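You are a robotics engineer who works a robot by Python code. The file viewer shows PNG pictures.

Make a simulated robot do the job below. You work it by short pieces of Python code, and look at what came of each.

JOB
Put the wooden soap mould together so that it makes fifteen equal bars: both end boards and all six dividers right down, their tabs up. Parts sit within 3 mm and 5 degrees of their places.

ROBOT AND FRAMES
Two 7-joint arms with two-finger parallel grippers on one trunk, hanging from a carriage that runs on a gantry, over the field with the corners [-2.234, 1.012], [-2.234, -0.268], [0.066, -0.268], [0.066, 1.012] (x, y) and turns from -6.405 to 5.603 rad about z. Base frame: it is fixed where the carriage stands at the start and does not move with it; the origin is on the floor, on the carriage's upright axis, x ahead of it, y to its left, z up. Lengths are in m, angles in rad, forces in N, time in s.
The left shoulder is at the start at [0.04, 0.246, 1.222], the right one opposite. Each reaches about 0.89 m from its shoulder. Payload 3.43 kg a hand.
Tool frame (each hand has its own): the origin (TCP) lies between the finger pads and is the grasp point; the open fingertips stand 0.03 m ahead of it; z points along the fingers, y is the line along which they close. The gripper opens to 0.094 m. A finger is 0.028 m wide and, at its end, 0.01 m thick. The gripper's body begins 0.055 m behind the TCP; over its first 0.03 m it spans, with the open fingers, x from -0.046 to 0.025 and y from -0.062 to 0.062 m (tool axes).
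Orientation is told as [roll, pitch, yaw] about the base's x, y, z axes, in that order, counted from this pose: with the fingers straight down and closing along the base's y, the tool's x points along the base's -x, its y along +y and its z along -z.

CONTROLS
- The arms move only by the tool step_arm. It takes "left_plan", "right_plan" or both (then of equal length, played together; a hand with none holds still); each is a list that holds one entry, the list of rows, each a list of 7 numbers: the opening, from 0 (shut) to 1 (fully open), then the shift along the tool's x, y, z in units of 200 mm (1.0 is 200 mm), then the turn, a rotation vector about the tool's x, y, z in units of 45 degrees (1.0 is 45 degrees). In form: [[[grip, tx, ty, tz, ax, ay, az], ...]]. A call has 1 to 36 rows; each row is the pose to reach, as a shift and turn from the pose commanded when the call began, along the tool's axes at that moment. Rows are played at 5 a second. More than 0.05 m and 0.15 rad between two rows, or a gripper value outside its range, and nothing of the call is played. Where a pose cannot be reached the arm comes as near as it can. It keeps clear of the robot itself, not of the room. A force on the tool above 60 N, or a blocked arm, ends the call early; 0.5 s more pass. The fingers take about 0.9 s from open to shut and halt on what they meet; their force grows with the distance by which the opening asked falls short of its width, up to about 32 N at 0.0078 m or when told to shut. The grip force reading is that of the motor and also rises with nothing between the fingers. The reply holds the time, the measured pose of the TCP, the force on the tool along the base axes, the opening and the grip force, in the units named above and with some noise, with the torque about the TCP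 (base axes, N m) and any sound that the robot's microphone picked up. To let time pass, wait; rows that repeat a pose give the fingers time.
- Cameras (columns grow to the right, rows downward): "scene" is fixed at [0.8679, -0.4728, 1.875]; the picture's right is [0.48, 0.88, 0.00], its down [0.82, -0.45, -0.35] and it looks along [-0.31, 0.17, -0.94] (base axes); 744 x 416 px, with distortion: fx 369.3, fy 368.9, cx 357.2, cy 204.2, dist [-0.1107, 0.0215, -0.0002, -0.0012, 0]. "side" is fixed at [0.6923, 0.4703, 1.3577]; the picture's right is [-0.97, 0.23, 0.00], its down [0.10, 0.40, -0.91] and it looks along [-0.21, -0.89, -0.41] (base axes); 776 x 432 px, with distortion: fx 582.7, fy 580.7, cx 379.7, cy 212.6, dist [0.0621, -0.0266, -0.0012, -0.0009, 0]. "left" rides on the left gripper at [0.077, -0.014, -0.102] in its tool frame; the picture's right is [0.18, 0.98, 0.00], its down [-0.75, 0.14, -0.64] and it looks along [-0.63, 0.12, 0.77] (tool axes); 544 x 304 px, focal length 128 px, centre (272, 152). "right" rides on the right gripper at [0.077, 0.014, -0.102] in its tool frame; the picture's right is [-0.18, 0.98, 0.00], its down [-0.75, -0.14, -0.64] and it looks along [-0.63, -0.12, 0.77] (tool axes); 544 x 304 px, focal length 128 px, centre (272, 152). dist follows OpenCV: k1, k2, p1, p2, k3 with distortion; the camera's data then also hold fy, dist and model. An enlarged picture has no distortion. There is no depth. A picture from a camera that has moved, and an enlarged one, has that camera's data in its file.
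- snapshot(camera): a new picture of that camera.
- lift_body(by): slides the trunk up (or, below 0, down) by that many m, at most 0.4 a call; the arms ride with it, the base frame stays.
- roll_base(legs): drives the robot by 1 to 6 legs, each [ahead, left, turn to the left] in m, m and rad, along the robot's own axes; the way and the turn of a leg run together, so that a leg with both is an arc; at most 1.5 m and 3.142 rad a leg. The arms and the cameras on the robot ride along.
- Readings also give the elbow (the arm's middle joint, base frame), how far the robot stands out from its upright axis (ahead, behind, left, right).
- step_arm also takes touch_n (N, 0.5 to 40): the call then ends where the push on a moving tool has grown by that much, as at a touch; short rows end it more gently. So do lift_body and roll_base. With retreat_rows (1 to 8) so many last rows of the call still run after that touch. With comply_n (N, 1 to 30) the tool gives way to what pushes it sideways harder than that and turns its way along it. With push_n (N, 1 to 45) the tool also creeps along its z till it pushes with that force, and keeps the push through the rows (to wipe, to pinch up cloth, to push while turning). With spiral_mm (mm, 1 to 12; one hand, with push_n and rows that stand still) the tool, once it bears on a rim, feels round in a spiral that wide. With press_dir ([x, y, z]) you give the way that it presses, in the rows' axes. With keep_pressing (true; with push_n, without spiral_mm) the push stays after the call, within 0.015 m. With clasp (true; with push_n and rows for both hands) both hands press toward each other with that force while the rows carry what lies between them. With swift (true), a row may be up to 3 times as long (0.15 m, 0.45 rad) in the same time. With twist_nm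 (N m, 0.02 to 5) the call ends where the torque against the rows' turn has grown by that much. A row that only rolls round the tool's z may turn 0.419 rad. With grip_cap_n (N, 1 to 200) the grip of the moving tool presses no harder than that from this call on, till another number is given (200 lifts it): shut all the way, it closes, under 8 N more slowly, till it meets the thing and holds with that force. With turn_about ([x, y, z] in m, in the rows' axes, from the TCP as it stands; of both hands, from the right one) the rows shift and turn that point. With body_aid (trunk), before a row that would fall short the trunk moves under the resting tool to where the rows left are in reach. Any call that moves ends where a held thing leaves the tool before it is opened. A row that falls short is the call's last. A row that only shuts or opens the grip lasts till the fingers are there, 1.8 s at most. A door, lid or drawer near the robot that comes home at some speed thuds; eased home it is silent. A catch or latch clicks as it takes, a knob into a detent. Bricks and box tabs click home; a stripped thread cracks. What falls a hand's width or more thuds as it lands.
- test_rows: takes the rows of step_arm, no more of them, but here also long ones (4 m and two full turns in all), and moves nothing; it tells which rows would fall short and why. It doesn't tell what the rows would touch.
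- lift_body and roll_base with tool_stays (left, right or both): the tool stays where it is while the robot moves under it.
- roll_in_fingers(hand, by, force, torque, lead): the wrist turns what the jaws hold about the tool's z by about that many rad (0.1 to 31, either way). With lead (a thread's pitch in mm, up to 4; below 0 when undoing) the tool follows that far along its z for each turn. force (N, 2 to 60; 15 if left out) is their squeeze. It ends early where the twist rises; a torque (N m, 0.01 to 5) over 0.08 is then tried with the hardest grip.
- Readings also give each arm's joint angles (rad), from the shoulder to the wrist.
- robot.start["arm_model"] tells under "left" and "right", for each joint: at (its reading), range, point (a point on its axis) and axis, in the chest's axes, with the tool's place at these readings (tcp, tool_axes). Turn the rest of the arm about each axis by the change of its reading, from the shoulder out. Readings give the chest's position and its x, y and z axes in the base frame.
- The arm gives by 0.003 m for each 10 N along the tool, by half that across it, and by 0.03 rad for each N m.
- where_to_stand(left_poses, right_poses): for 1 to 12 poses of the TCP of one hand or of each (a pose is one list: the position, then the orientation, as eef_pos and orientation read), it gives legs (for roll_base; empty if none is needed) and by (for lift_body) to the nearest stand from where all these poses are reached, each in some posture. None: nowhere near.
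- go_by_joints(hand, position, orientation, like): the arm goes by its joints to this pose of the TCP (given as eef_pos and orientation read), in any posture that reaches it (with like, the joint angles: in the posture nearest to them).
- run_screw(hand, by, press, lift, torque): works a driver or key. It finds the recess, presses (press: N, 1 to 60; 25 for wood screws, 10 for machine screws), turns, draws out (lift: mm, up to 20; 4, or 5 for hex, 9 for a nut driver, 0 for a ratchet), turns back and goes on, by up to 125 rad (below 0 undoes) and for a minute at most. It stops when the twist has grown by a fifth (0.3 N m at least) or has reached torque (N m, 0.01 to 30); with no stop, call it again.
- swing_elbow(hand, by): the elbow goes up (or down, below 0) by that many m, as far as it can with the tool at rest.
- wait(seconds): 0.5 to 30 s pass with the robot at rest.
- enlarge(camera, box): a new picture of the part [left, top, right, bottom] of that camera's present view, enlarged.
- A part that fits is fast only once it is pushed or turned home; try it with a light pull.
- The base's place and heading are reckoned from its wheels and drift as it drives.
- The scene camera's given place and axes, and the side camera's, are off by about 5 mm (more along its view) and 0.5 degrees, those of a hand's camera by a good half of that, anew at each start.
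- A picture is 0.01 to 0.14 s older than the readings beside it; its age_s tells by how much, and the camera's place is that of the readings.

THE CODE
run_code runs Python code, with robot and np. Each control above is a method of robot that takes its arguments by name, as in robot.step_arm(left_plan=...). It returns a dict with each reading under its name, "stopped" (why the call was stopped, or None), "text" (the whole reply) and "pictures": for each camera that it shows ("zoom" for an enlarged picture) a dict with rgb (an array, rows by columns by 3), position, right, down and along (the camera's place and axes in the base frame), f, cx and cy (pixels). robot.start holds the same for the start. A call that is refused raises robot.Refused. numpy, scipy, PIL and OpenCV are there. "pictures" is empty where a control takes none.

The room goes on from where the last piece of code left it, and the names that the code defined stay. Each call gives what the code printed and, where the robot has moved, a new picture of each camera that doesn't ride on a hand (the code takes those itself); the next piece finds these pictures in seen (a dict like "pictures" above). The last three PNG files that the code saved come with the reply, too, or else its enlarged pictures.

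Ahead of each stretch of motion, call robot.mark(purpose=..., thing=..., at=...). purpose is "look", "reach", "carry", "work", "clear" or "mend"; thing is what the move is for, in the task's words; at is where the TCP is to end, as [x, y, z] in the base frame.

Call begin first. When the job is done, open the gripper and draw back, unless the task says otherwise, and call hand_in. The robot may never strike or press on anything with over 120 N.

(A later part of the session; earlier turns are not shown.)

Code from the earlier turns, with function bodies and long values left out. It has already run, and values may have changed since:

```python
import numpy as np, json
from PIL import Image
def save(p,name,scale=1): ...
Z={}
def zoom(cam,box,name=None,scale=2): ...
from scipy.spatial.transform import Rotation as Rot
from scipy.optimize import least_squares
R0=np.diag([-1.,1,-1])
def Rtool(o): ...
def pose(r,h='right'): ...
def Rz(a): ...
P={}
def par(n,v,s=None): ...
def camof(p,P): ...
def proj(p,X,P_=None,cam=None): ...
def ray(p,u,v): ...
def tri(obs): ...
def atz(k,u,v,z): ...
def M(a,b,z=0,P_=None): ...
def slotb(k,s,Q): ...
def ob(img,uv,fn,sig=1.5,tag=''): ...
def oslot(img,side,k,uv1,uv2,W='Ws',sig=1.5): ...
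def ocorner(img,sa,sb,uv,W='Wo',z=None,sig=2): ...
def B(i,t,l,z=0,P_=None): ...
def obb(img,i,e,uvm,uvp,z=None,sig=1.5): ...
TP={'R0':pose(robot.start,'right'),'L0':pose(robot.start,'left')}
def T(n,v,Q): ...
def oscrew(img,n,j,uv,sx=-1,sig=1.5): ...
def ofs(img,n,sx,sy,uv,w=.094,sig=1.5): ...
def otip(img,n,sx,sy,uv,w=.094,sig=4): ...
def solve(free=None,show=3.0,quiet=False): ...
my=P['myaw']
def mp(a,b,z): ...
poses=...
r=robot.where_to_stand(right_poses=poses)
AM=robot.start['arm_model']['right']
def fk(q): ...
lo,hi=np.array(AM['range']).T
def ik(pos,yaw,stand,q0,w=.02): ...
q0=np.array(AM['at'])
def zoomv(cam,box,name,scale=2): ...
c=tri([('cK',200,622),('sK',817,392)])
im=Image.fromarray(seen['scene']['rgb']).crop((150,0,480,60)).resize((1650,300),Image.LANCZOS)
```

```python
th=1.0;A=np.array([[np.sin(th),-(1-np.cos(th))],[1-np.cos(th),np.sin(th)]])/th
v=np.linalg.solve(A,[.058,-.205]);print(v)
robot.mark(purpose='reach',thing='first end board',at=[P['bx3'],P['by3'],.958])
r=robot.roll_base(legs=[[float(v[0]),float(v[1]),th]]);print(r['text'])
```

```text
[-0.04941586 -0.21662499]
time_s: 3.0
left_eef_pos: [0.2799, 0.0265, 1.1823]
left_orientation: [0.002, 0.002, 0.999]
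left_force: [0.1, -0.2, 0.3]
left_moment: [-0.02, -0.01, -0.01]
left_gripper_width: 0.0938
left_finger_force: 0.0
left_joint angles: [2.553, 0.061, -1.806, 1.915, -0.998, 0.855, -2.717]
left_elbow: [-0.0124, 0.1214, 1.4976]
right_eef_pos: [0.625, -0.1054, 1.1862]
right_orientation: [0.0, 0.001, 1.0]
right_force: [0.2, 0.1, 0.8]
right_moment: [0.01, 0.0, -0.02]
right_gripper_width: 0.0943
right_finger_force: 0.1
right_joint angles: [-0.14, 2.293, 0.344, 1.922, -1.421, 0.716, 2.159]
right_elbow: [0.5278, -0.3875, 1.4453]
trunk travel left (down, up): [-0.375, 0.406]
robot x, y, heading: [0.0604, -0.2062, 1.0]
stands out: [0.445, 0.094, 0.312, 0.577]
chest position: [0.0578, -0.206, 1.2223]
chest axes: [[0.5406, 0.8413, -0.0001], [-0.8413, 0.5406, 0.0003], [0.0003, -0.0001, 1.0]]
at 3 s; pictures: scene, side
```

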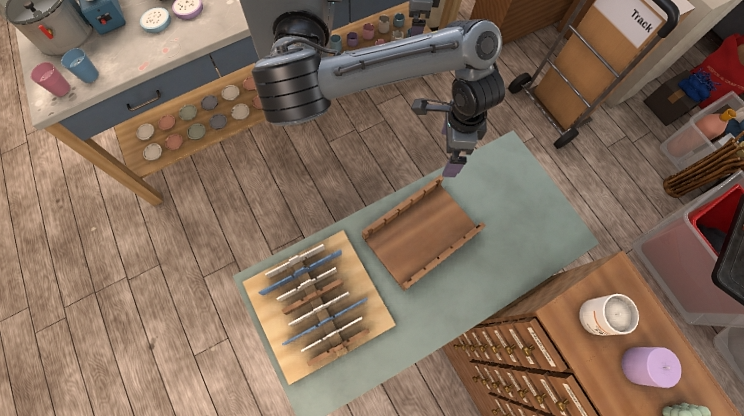

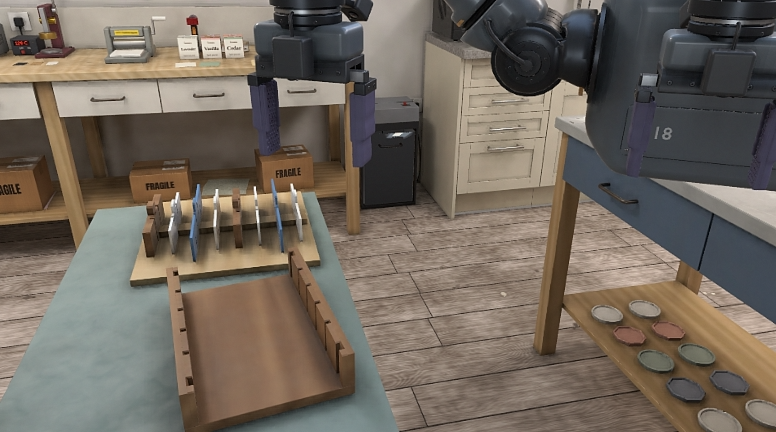

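```python
from PIL import ImageDraw
import cv2
def regpose(n,rs,h='right'):
    TP[n]=(np.mean([r[h+'_eef_pos'] for r in rs],0),Rtool(np.mean([r[h+'_orientation'] for r in rs],0)))
    for i in range(3): par(f'{n}_t{i}',0.,.0004/np.sqrt(len(rs)));par(f'{n}_r{i}',0.,.001)
def zoomr(cam,box,name,scale=2):
    r=robot.enlarge(camera=cam,box=box);p=r['pictures']['zoom'];p['cam']=cam;p['sc']=scale;Z[name]=p;save(p,name+'.png',scale);return r
ra=zoomr('side',[240,50,390,175],'s1')
print(ra.keys())
rb=zoomr('scene',[395,105,519,182],'c1')
rc=zoomr('side',[620,30,776,200],'s1L')
print(ra.get('right_eef_pos'),rb.get('right_eef_pos'))
r1=r
```

```text
dict_keys(['stopped', 'text', '3.50 times; it has an f, cx and cy of its own', 'pictures'])
None None
at 3 s; pictures: s1.png, c1.png, s1L.png
```

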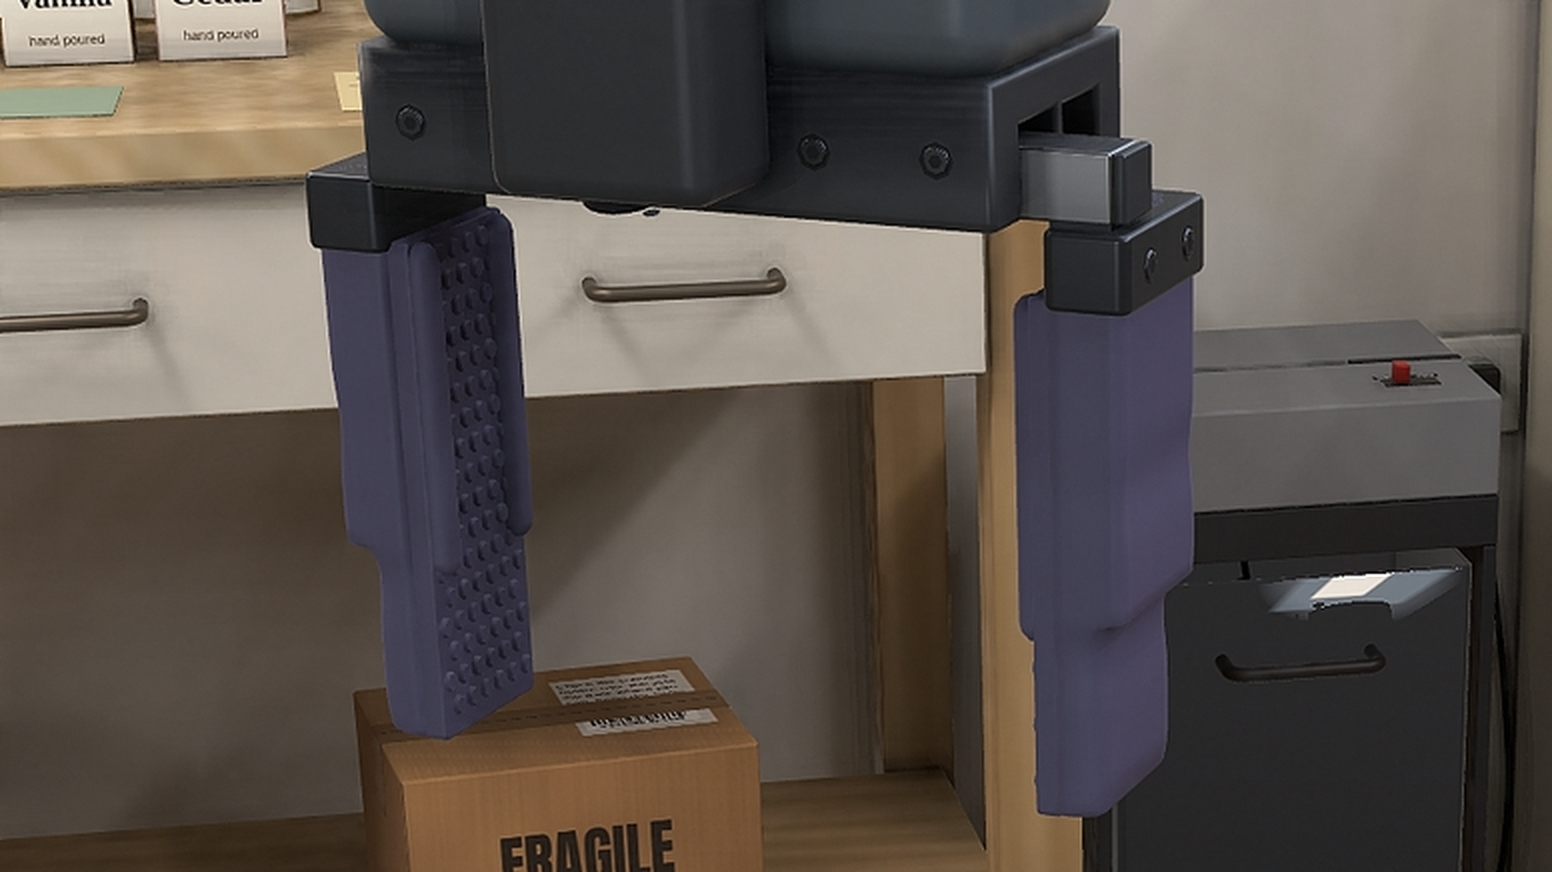

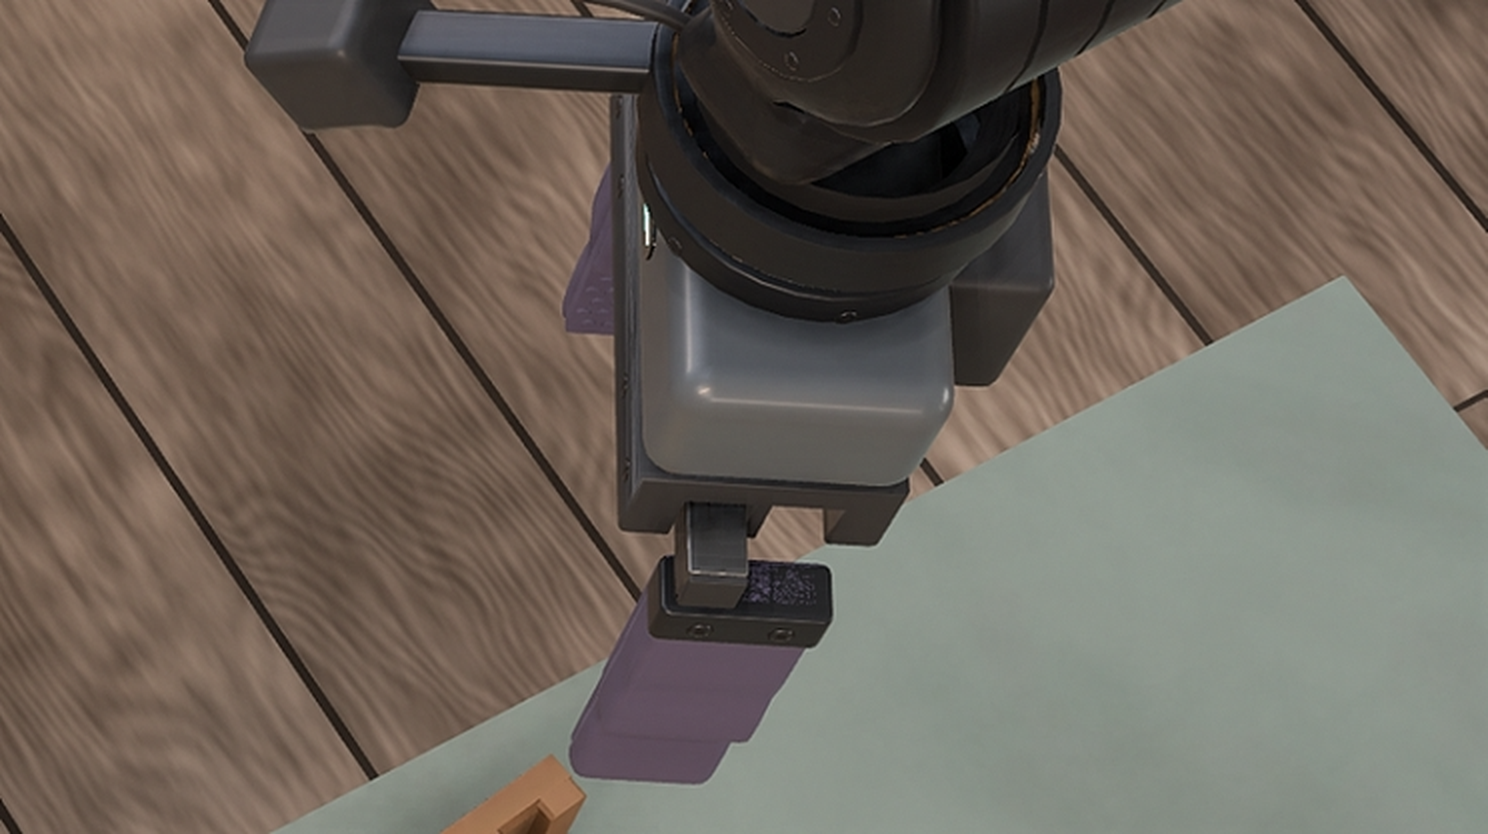

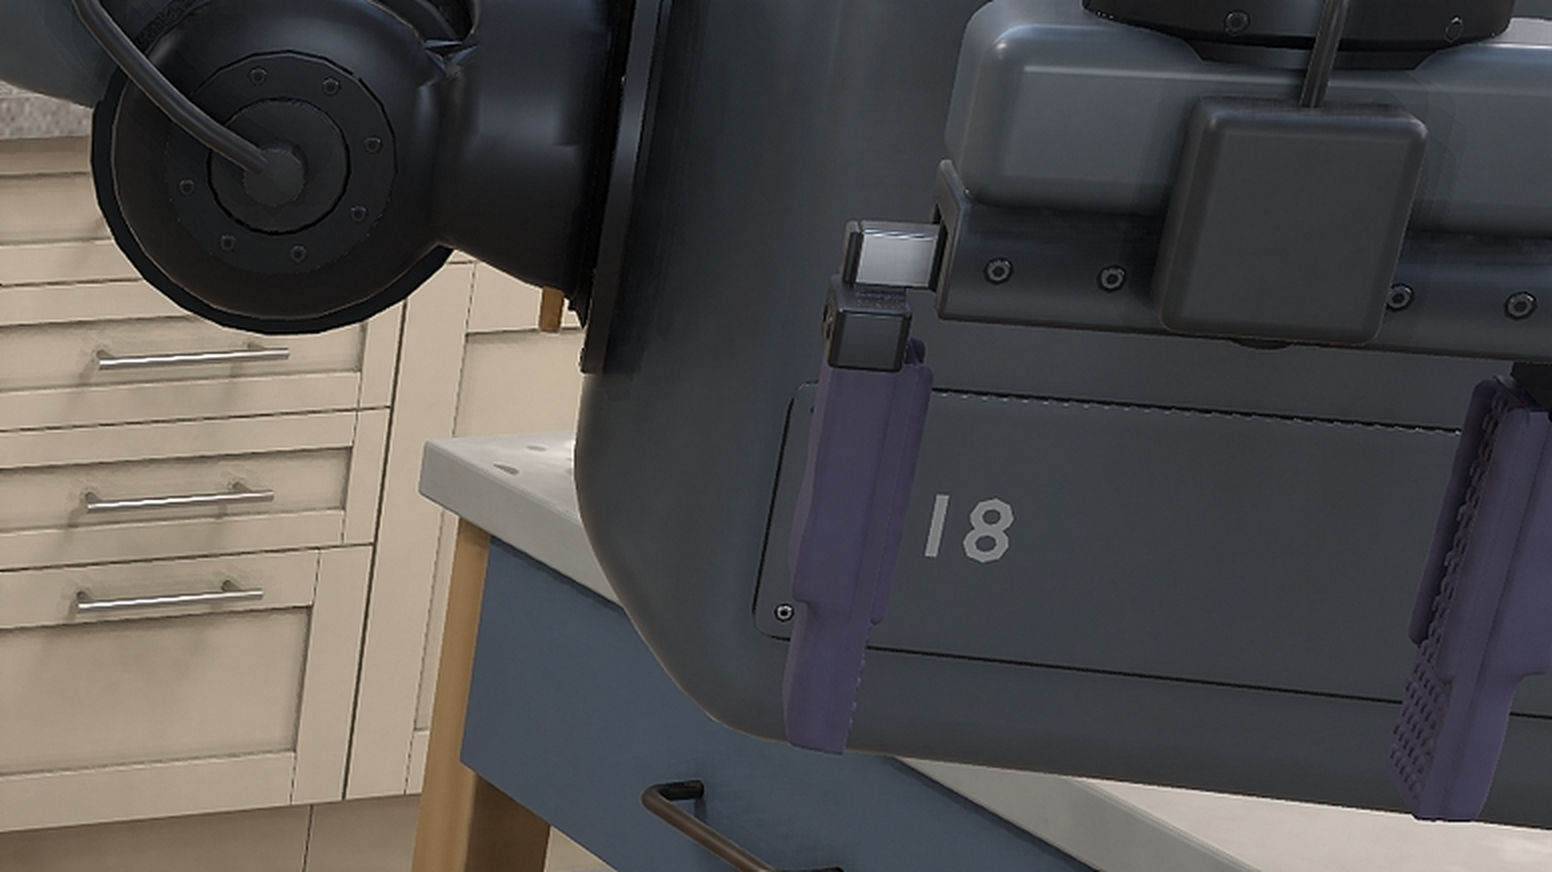

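```python
regpose('R1',[r1]);regpose('L1',[r1],'left')
par('dx',0.,.005);par('dy',0.,.005);par('dw',0.,.01)
def T(n,v,Q):
    t,R=TP[n]
    X=t+np.array([Q[f'{n}_t{i}'] for i in range(3)])+Rot.from_rotvec([Q[f'{n}_r{i}'] for i in range(3)]).apply(R@np.array(v))
    if n in('R0','L0'): X=Rz(Q['dw'])@X+[Q['dx'],Q['dy'],0]
    return X
for j,uv in zip((-2,1,2),((410,121),(813,151),(935,160))): oscrew('s1','R1',j,uv)
ofs('s1','R1',-1,1,(1151,263));ofs('s1','R1',1,1,(1189,242))
ofs('c1','R1',1,-1,(699,630));ofs('c1','R1',-1,-1,(781,635))
ob('c1',(553,755),lambda Q:M(-Q['Wo'],Q['L'],0,Q),2)
otip('s1','R1',-1,-1,(449,740));otip('s1','R1',1,-1,(533,688));otip('s1','R1',-1,1,(1038,812));otip('c1','R1',1,1,(566,331))
for j,uv in zip((-2,-1,1,2),((998,270),(1112,278),(1399,297),(1520,305))): oscrew('s1L','L1',j,uv)
def rep(SD,pre): print('; '.join(f'{n}={P[n]*1000:.1f}±{SD[n]*1000:.1f}' for n in SD if n.startswith(pre)))
SD=solve();rep(SD,('m','d','bx','by','bw','bz','s','R1','f'))
ra=zoomr('right',[150,20,400,180],'h1');print(Z['h1']['f'])
s=robot.snapshot(camera='right');p=s['pictures']['right'];p['cam']='right';p['sc']=2.5;Z['h1f']=p;save(p,'h1f.png',2.5)
print(p['position'],Z['h1']['position'],p['right'],Z['h1']['right'])
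```

```text
rms 0.4947745160685512
side_t0=0.8±1.3; side_r0=0.2±0.4; side_t1=2.3±0.4; side_r1=-1.0±2.0; side_t2=-1.4±0.8; side_r2=-2.9±1.0; scene_t0=3.8±1.2; scene_r0=1.9±0.8; scene_t1=-1.8±0.9; scene_r1=2.1±1.3; scene_t2=5.2±1.2; scene_r2=1.2±2.1; mx=708.1±0.5; my=-175.5±0.6; mz=940.1±0.5; myaw=135.3±2.2; bx0=617.0±1.0; by0=-512.5±0.9; bw0=-3.9±2.6; bx1=652.0±1.0; by1=-512.6±0.9; bw1=-4.2±2.4; bx2=686.7±1.0; by2=-512.8±0.9; bw2=-4.2±2.5; bx3=721.5±1.0; by3=-512.8±0.9; bw3=-5.9±2.7; bx4=756.6±1.1; by4=-513.1±0.9; bw4=-3.7±2.5; bx5=791.5±1.1; by5=-513.4±0.9; bw5=-4.2±2.3; bx6=826.2±1.1; by6=-513.5±0.9; bw6=-4.5±2.5; bx7=861.0±1.1; by7=-513.4±1.0; bw7=-4.0±2.6; bz=937.0±0.5; sx=23.9±0.2; sy1=21.5±0.1; sy2=39.2±0.1; sz=-63.8±0.3; fz=-48.5±0.3; fx=7.5±0.1; fy=16.4±0.2; R1_t0=0.1±0.4; R1_r0=0.3±1.0; R1_t1=-0.2±0.4; R1_r1=0.1±0.9; R1_t2=0.5±0.3; R1_r2=0.1±1.0; dx=1.3±0.7; dy=1.2±1.6; dw=-1.1±2.6
243.0
[ 0.573  -0.1635  1.2876] [ 0.573  -0.1635  1.2876] [-7.269e-01  6.868e-01 -2.000e-04] [-7.269e-01  6.868e-01 -2.000e-04]
at 3 s; pictures: h1.png, h1f.png
```

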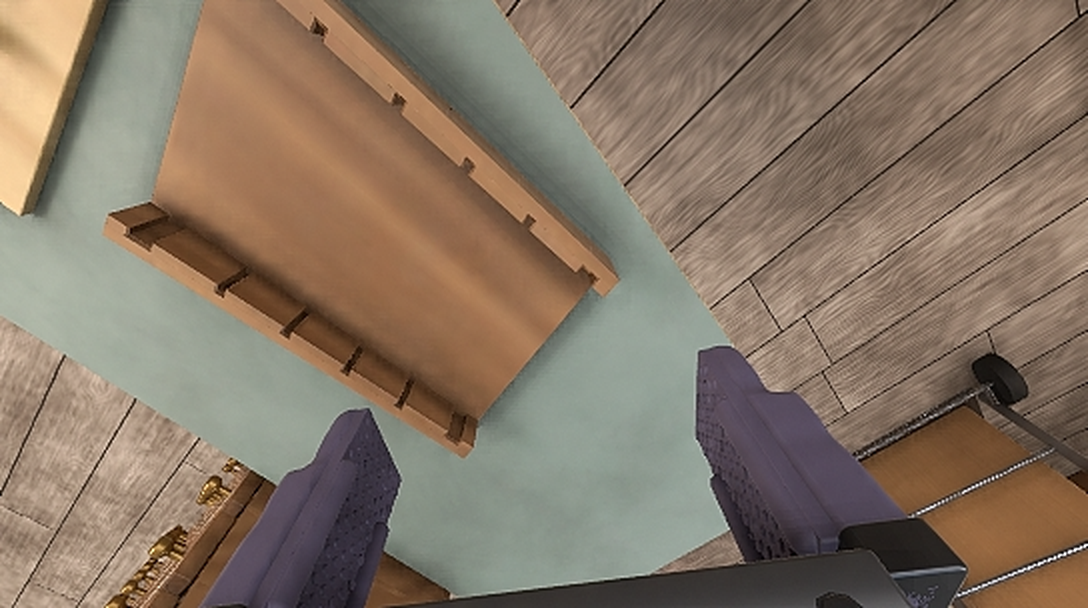

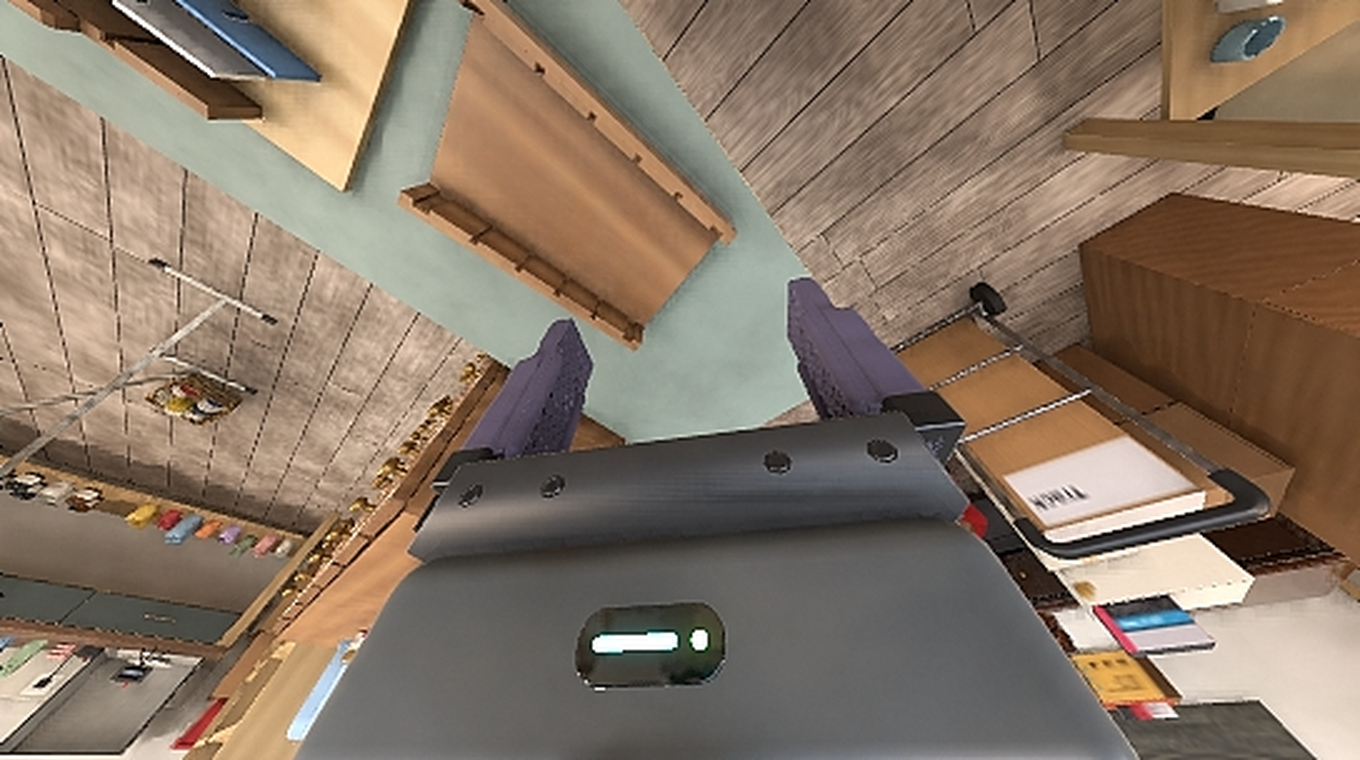

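```python
def aty(k,u,v,y):
    t,d=ray(Z[k],u,v); return t+d*(y-t[1])/d[1]
def relb(i,X): return (1000*(Rz(-P[f'bw{i}'])@(X-B(i,0,0)))).round(1)
print('E7 tab',[relb(7,aty('sA',u,v,P['by7']+.0145)) for u,v in((316,277),(375,275),(328,342),(386,337))],[relb(7,aty('sA',u,v,P['by7']+.012)) for u,v in((317,254),(375,250))])
print('E3 tab',[relb(3,aty('sA',u,v,P['by3']+.0145)) for u,v in((1130,207),(1187,204),(1137,272),(1192,270))])
print('E7 end',[relb(7,atz('sA',u,v,P['bz'])) for u,v in((278,516),(355,506),(392,141),(456,138))])
print('W6 tab',[relb(6,aty('sA',u,v,P['by6']+.0145)) for u,v in((547,255),(569,253),(556,324),(578,323))])
print('E7 tab scene',[relb(7,atz('cC',u,v,.955)) for u,v in((757,505),(872,443),(780,555),(891,489),(768,502),(862,449),(790,543),(880,494))])
print('grooves',[relb(7,atz('cC',u,v,P['bz'])) for u,v in((681,540),(697,571),(726,555),(709,525),(907,409),(924,438),(953,421),(937,392))])
print('W6 slits',[relb(6,atz('cC',u,v,P['bz'])) for u,v in((619,402),(627,417),(641,391),(650,406),(843,272),(852,287),(866,261),(875,276))])
print('B1 slits',[relb(1,atz('cA',u,v,P['bz'])) for u,v in((502,477),(510,492),(526,465),(534,480),(692,375),(700,390),(719,364),(728,378))])
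def crop(k,box,name,s=4):
    im=Image.fromarray(Z[k]['rgb']).resize((Z[k]['rgb'].shape[1]*2,Z[k]['rgb'].shape[0]*2),Image.LANCZOS).crop(box)
    im.resize((im.width*s,im.height*s),Image.LANCZOS).save(name)
crop('cC',(660,380,980,600),'t.png');crop('sA',(260,130,660,400),'t2.png',3)
ra=zoomr('right',[150,20,300,145],'h1b',3)
```

```text
E7 tab [array([ 5.8, 14.5, 13.6]), array([-3.9, 14.5, 13.1]), array([ 5.8, 14.5,  1.1]), array([-3.9, 14.5,  1. ])] [array([ 5.5, 12. , 16.9]), array([-4.2, 12. , 16.8])]
E3 tab [array([ 6. , 14.5, 13.8]), array([-4. , 14.5, 13.4]), array([ 6. , 14.5,  0.9]), array([-3.7, 14.5,  0.4])]
E7 end [array([ 5.7, 82.9,  0. ]), array([-6.3, 81.8,  0. ]), array([  5.8, -82.4,   0. ]), array([ -6. , -81.2,   0. ])]
W6 tab [array([ 1.9, 14.5, 14. ]), array([-1.8, 14.5, 14. ]), array([ 2.2, 14.5,  0.6]), array([-1.5, 14.5,  0.4])]
E7 tab scene [array([ -4.4, -12.5,  18. ]), array([-3.6, 13.9, 18. ]), array([  6.3, -12.7,  18. ]), array([ 6.1, 13.2, 18. ]), array([ -3.8, -10.2,  18. ]), array([-3.6, 11.5, 18. ]), array([ 5.3, -9.9, 18. ]), array([ 5.9, 10.7, 18. ])]
grooves [array([ -6.1, -30.7,   0. ]), array([  0.8, -30.5,   0. ]), array([  1. , -23.8,   0. ]), array([ -5.9, -24.2,   0. ]), array([-6.2, 22.9,  0. ]), array([ 0.6, 23.3,  0. ]), array([ 0.6, 30.3,  0. ]), array([-6.1, 30. ,  0. ])]
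W6 slits [array([ -1.7, -29.7,   0. ]), array([  1.7, -29.6,   0. ]), array([ -1.5, -24.6,   0. ]), array([  2.1, -24.3,   0. ]), array([-2.2, 24. ,  0. ]), array([ 1.4, 24.3,  0. ]), array([-1.8, 29.4,  0. ]), array([ 1.8, 29.6,  0. ])]
B1 slits [array([ -1.9, -26.2,   0. ]), array([  1.8, -26.1,   0. ]), array([ -1.8, -20.5,   0. ]), array([  2. , -20.4,   0. ]), array([-2.3, 19.6,  0. ]), array([ 1.5, 19.7,  0. ]), array([-1.6, 25.8,  0. ]), array([ 2.1, 26.2,  0. ])]
at 3 s; pictures: t.png, t2.png, h1b.png
```

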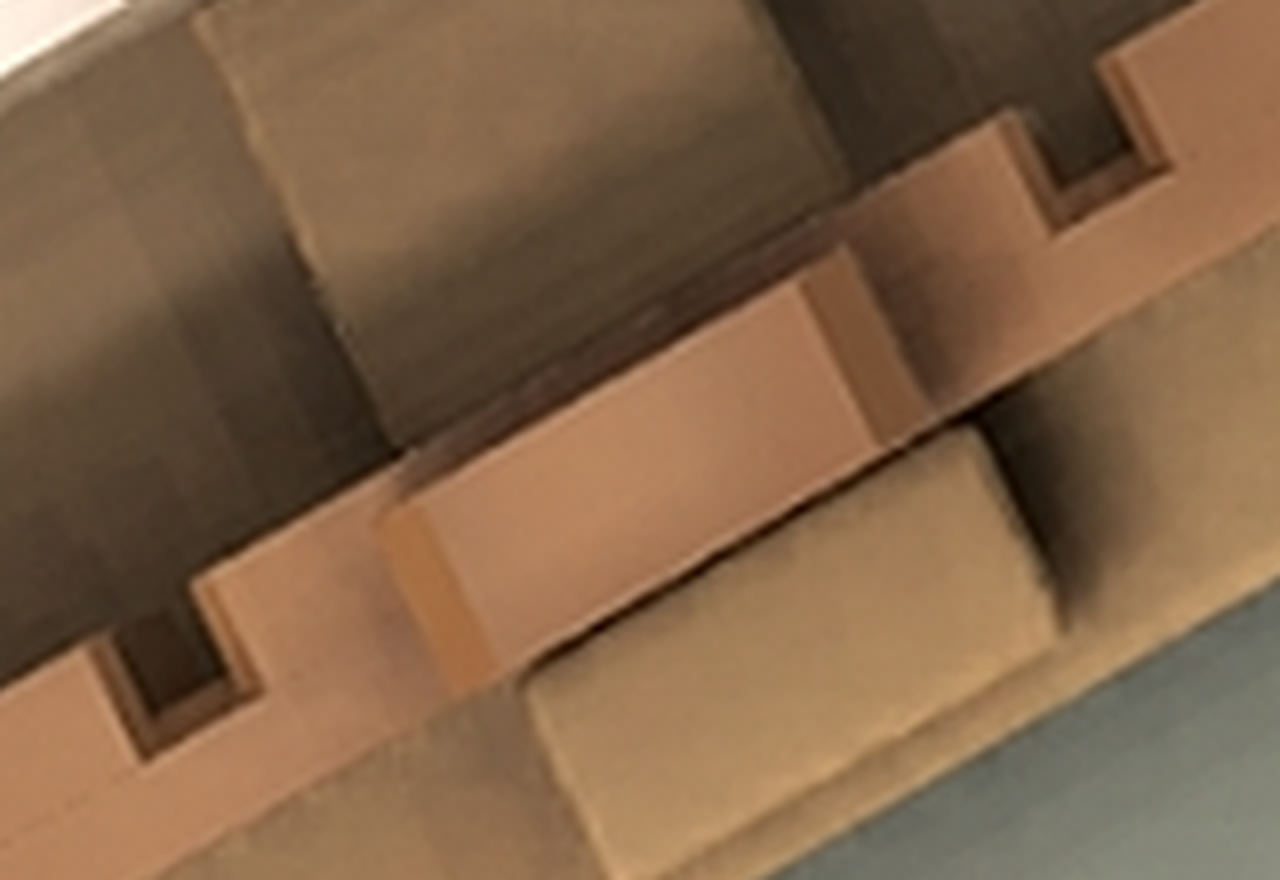

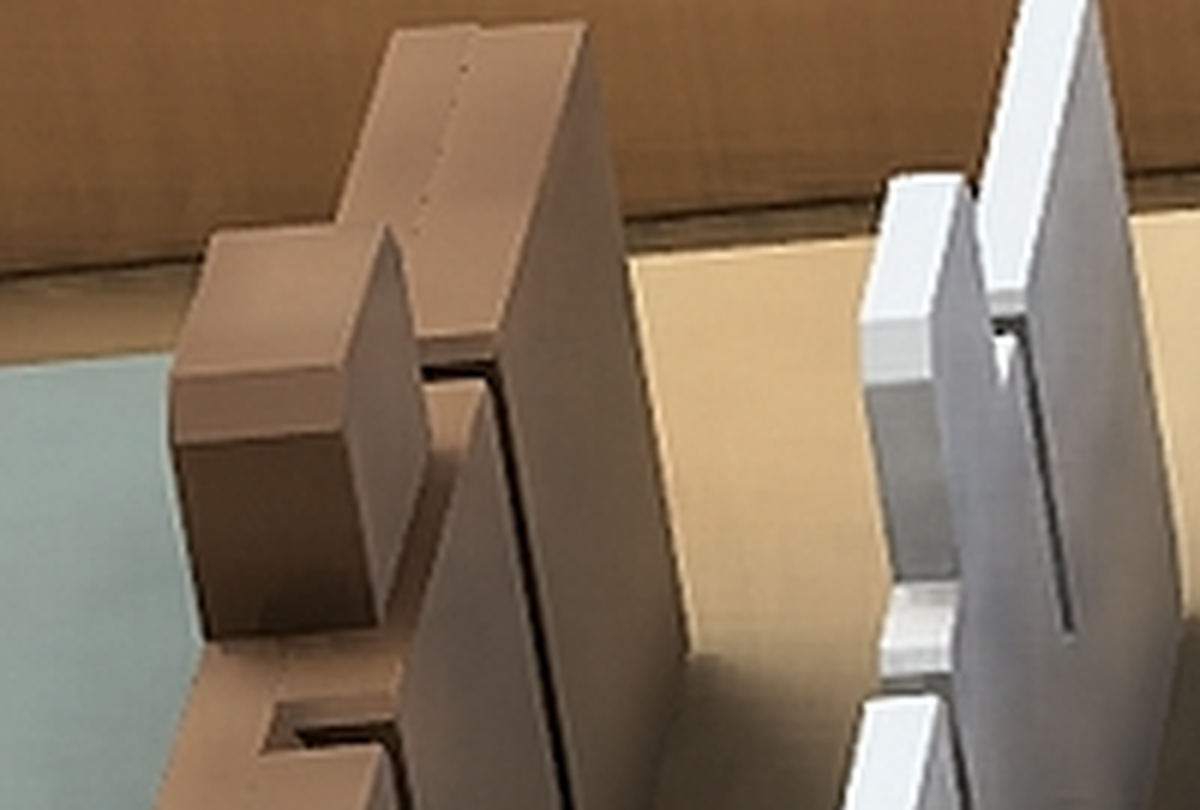

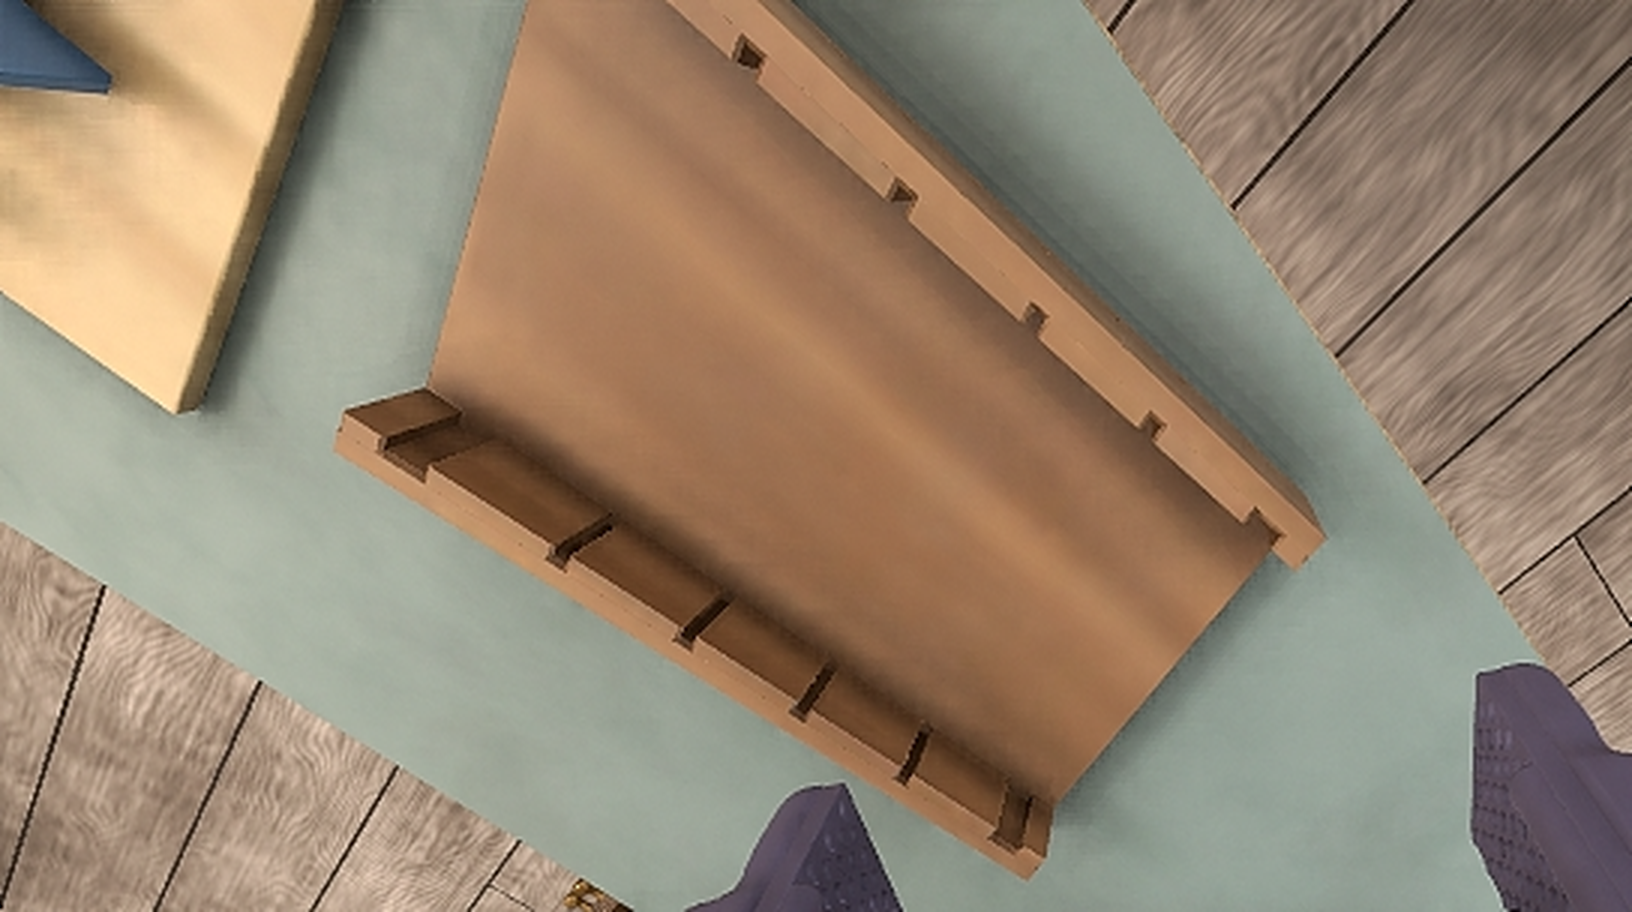

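```python
p=robot.start['pictures']['right']; t,R=TP['R0']
Rm=R.T@np.array([p['right'],p['down'],p['along']]).T;U,_,V=np.linalg.svd(Rm);Rm=U@V;tm=np.array([.077,.014,-.102])
def toolof(n,Q):
    t,R=TP[n]
    return t+np.array([Q[f'{n}_t{i}'] for i in range(3)]),Rot.from_rotvec([Q[f'{n}_r{i}'] for i in range(3)]).as_matrix()@R
def camof(p,P):
    c=p['cam']
    if 'tp' in p:
        tt,Rt=toolof(p['tp'],P);t=tt+Rt@tm;R=Rt@Rm
    else:
        R=np.array([p['right'],p['down'],p['along']]).T;U,_,V=np.linalg.svd(R); R=U@V;t=np.array(p['position'])
    t=t+R@np.array([P[f'{c}_t{i}'] for i in range(3)])
    return t,R@Rot.from_rotvec([P[f'{c}_r{i}'] for i in range(3)]).as_matrix()
for k in('h1','h1b','h1f'): Z[k]['tp']='R1'
oslot('h1b',-1,1,(742,34),(767,55));oslot('h1b',-1,2,(897,177),(918,197));oslot('h1b',-1,3,(1032,302),(1050,319));oslot('h1b',-1,4,(1152,410),(1167,425));oslot('h1b',-1,5,(1256,507),(1284,534))
ocorner('h1b',-1,1,(1326,538));ocorner('h1b',1,1,(1030,881));ocorner('h1b',1,-1,(333,451));ocorner('h1b',1,-1,(428,387),'Wi','H');ocorner('h1b',1,1,(1052,807),'Wi','H')
oslot('h1b',1,0,(378,451),(423,483),sig=2);oslot('h1b',1,1,(546,559),(563,571),sig=2);oslot('h1b',1,2,(673,640),(689,650),sig=2);oslot('h1b',1,3,(789,712),(804,722),sig=2);oslot('h1b',1,4,(894,778),(907,787),sig=2)
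for j,uv in zip((-2,-1,1,2),((469,494),(553,487),(777,462),(881,451))): oscrew('h1f','R1',j,uv,sx=1,sig=2)
otip('h1','R1',1,-1,(367,408),sig=3);otip('h1','R1',-1,-1,(401,480),sig=3);otip('h1','R1',1,1,(698,351),sig=3);otip('h1','R1',-1,1,(695,433),sig=3)
SD=solve();rep(SD,('m','d','bx','by','bw','bz','s','R1','right'))

# ---- motion helpers
from scipy.interpolate import CubicSpline
CMD={'p':TP['R1'][0].copy(),'R':Rz(1.0)@R0,'g':1.0}
def rows_from(traj):
    p0,Rc=CMD['p'],CMD['R'];rows=[]
    for p,R,g in traj:
        rows.append([float(np.clip(g,0,1))]+list(map(float,Rc.T@(p-p0)/.2))+list(map(float,Rot.from_matrix(Rc.T@R).as_rotvec()/(np.pi/4))))
    return rows
def go(traj,test=False,**kw):
    rows=rows_from(traj)
    if test: return robot.test_rows(right_plan=[rows])
    r=robot.step_arm(right_plan=[rows],**kw)
    if r['stopped']:
        CMD['p'],CMD['R']=pose(r)
    else: CMD['p'],CMD['R']=traj[-1][0].copy(),traj[-1][1].copy()
    CMD['g']=traj[-1][2]
    p,R=pose(r)
    print('t',r['time_s'],'stop',r['stopped'],'pos',r['right_eef_pos'],r['right_orientation'],'err',((p-traj[-1][0])*1000).round(1),(Rot.from_matrix(R@traj[-1][1].T).as_rotvec()*1000).round(1),'F',r['right_force'],r['right_moment'],'w',r['right_gripper_width'],r['right_finger_force'],'q',r['right_joint angles'])
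    for l in r['text'].split('\n'):
        if not l.startswith(('time_s','left_','right_','trunk','robot x','stands','chest')): print('  >',l)
    return r
def yawof(R): A=R@R0.T;return np.arctan2(A[1,0],A[0,0])
def bez(pts,s):
    pts=[np.array(p,float) for p in pts]
    while len(pts)>1: pts=[(1-s)*a+s*b for a,b in zip(pts,pts[1:])]
    return pts[0]
def timed(f,vmax=.042,wmax=.135,acc=.012,N=600):
    # f(s)->(p,R,g); rows with eased ends and limited steps
    S=np.linspace(0,1,N);X=[f(s) for s in S]
    d=np.array([max(np.linalg.norm(b[0]-a[0]),Rot.from_matrix(a[1].T@b[1]).magnitude()*vmax/wmax) for a,b in zip(X,X[1:])])+1e-9
    L=np.r_[0,np.cumsum(d)];mid=(L[1:]+L[:-1])/2
    v=np.minimum(vmax,np.minimum(np.sqrt(2*acc*mid),np.sqrt(2*acc*(L[-1]-mid))))
    t=np.r_[0,np.cumsum(d/v)];n=int(np.ceil(t[-1]))
    return [f(s) for s in np.interp(np.arange(1,n+1)/n*t[-1],t,S)]
def ss(x): x=np.clip(x,0,1);return x*x*(3-2*x)
ZG=.9595
def gpos(i,dz=0): return np.array([P[f'bx{i}'],P[f'by{i}'],ZG+dz])
gE,gT=.028/.094,.022/.094
yr=np.pi/2+np.mean([P[f'bw{i}'] for i in range(8)])
p0=CMD['p'].copy();p1=gpos(3,.04)
f=lambda s:(bez([p0,p0+[.02,-.12,-.02],p1+[0,0,.12],p1],s),Rz(1+(yr-1)*ss(s/.85))@R0,1+(gE-1)*ss(s/.7))
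tr=timed(f);print(len(tr));print(go(tr,test=True)['text'])
```

```text
rms 0.5334922563285359
side_t0=0.7±1.2; side_r0=0.2±0.4; side_t1=2.3±0.4; side_r1=-0.8±1.8; side_t2=-1.3±0.8; side_r2=-2.8±0.9; scene_t0=3.7±1.1; scene_r0=2.0±0.8; scene_t1=-1.9±0.8; scene_r1=2.2±1.2; scene_t2=5.5±1.2; scene_r2=1.5±1.9; right_t0=-0.2±0.3; right_r0=-0.3±1.7; right_t1=-0.3±0.3; right_r1=-1.2±1.6; right_t2=4.7±0.4; right_r2=-2.0±1.8; mx=708.0±0.5; my=-175.5±0.6; mz=940.1±0.5; myaw=135.0±2.0; bx0=616.9±0.9; by0=-512.3±0.9; bw0=-4.2±2.4; bx1=651.8±0.9; by1=-512.4±0.9; bw1=-4.4±2.2; bx2=686.6±0.9; by2=-512.6±0.9; bw2=-4.5±2.3; bx3=721.4±1.0; by3=-512.7±0.9; bw3=-6.2±2.5; bx4=756.4±1.0; by4=-513.0±0.9; bw4=-4.0±2.3; bx5=791.3±1.0; by5=-513.2±0.9; bw5=-4.5±2.1; bx6=826.0±1.0; by6=-513.4±0.9; bw6=-4.8±2.3; bx7=860.8±1.1; by7=-513.2±0.9; bw7=-4.2±2.5; bz=937.1±0.5; sx=23.9±0.2; sy1=21.5±0.1; sy2=39.2±0.1; sz=-63.7±0.3; R1_t0=0.1±0.4; R1_r0=0.2±0.9; R1_t1=-0.2±0.4; R1_r1=-0.0±0.9; R1_t2=0.5±0.3; R1_r2=0.1±1.0; dx=1.4±0.7; dy=1.5±1.5; dw=-1.4±2.4
15
every row is in reach
at 3 s; pictures: scene, side
```

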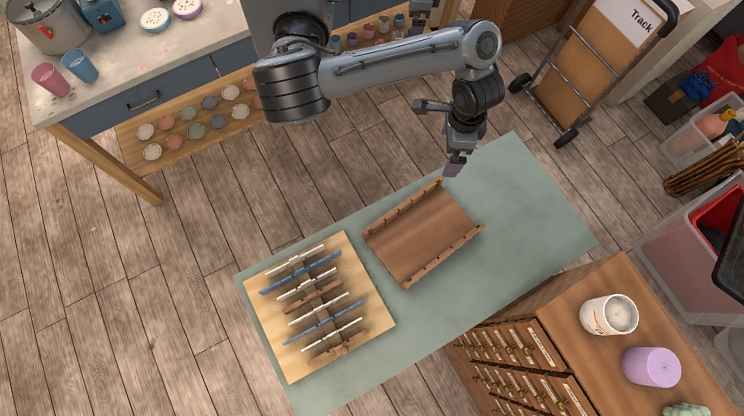

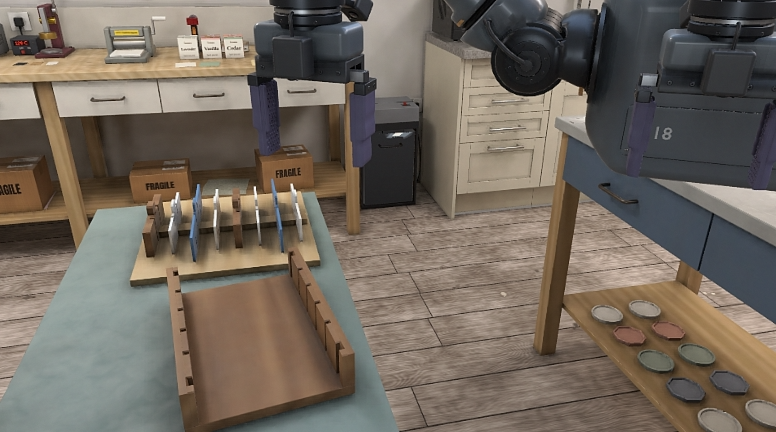

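```python
robot.mark(purpose='reach',thing='first end board',at=list(gpos(3)))
r=go(tr)
regpose('R2',[r])
def box_around(cam,X,w,h=None):
    p=dict(seen[cam]) if cam in('side','scene') else None
    t,R=camof(dict(robot.start['pictures'][cam],cam=cam),P)
    p=robot.start['pictures'][cam]
    K=np.array([[p['f'],0,p['cx']],[0,p['fy'],p['cy']],[0,0,1]])
    q=(np.array(X)-t)@R
    u,v=cv2.projectPoints(q.reshape(1,1,3),np.zeros(3),np.zeros(3),K,p['dist'])[0].ravel()
    H,W=p['rgb'].shape[:2];h=h or w*H/W
    u=np.clip(u,w/2,W-w/2);v=np.clip(v,h/2,H-h/2)
    return [int(round(x)) for x in(u-w/2,v-h/2,u+w/2,v+h/2)]
zoomr('side',box_around('side',gpos(3,.04),200),'s2')
zoomr('scene',box_around('scene',gpos(3,.06),124),'c2')
zoomr('right',[170,0,390,150],'h2',3);Z['h2']['tp']='R2'
```

```text
t 6.4 stop None pos [0.724, -0.5139, 1.0005] [0.001, 0.002, 1.568] err [ 2.6 -1.2  1. ] [-2.   1.   1.8] F [-0.4, 0.1, -0.3] [-0.01, 0.0, -0.01] w 0.0288 0.0 q [0.646, 2.293, -1.307, 1.73, -0.979, 0.471, 0.668]
  > right joints allow a turn about the tool's z of: [2.443, -4.538]
at 6 s; pictures: scene, side, s2.png, c2.png, h2.png
```

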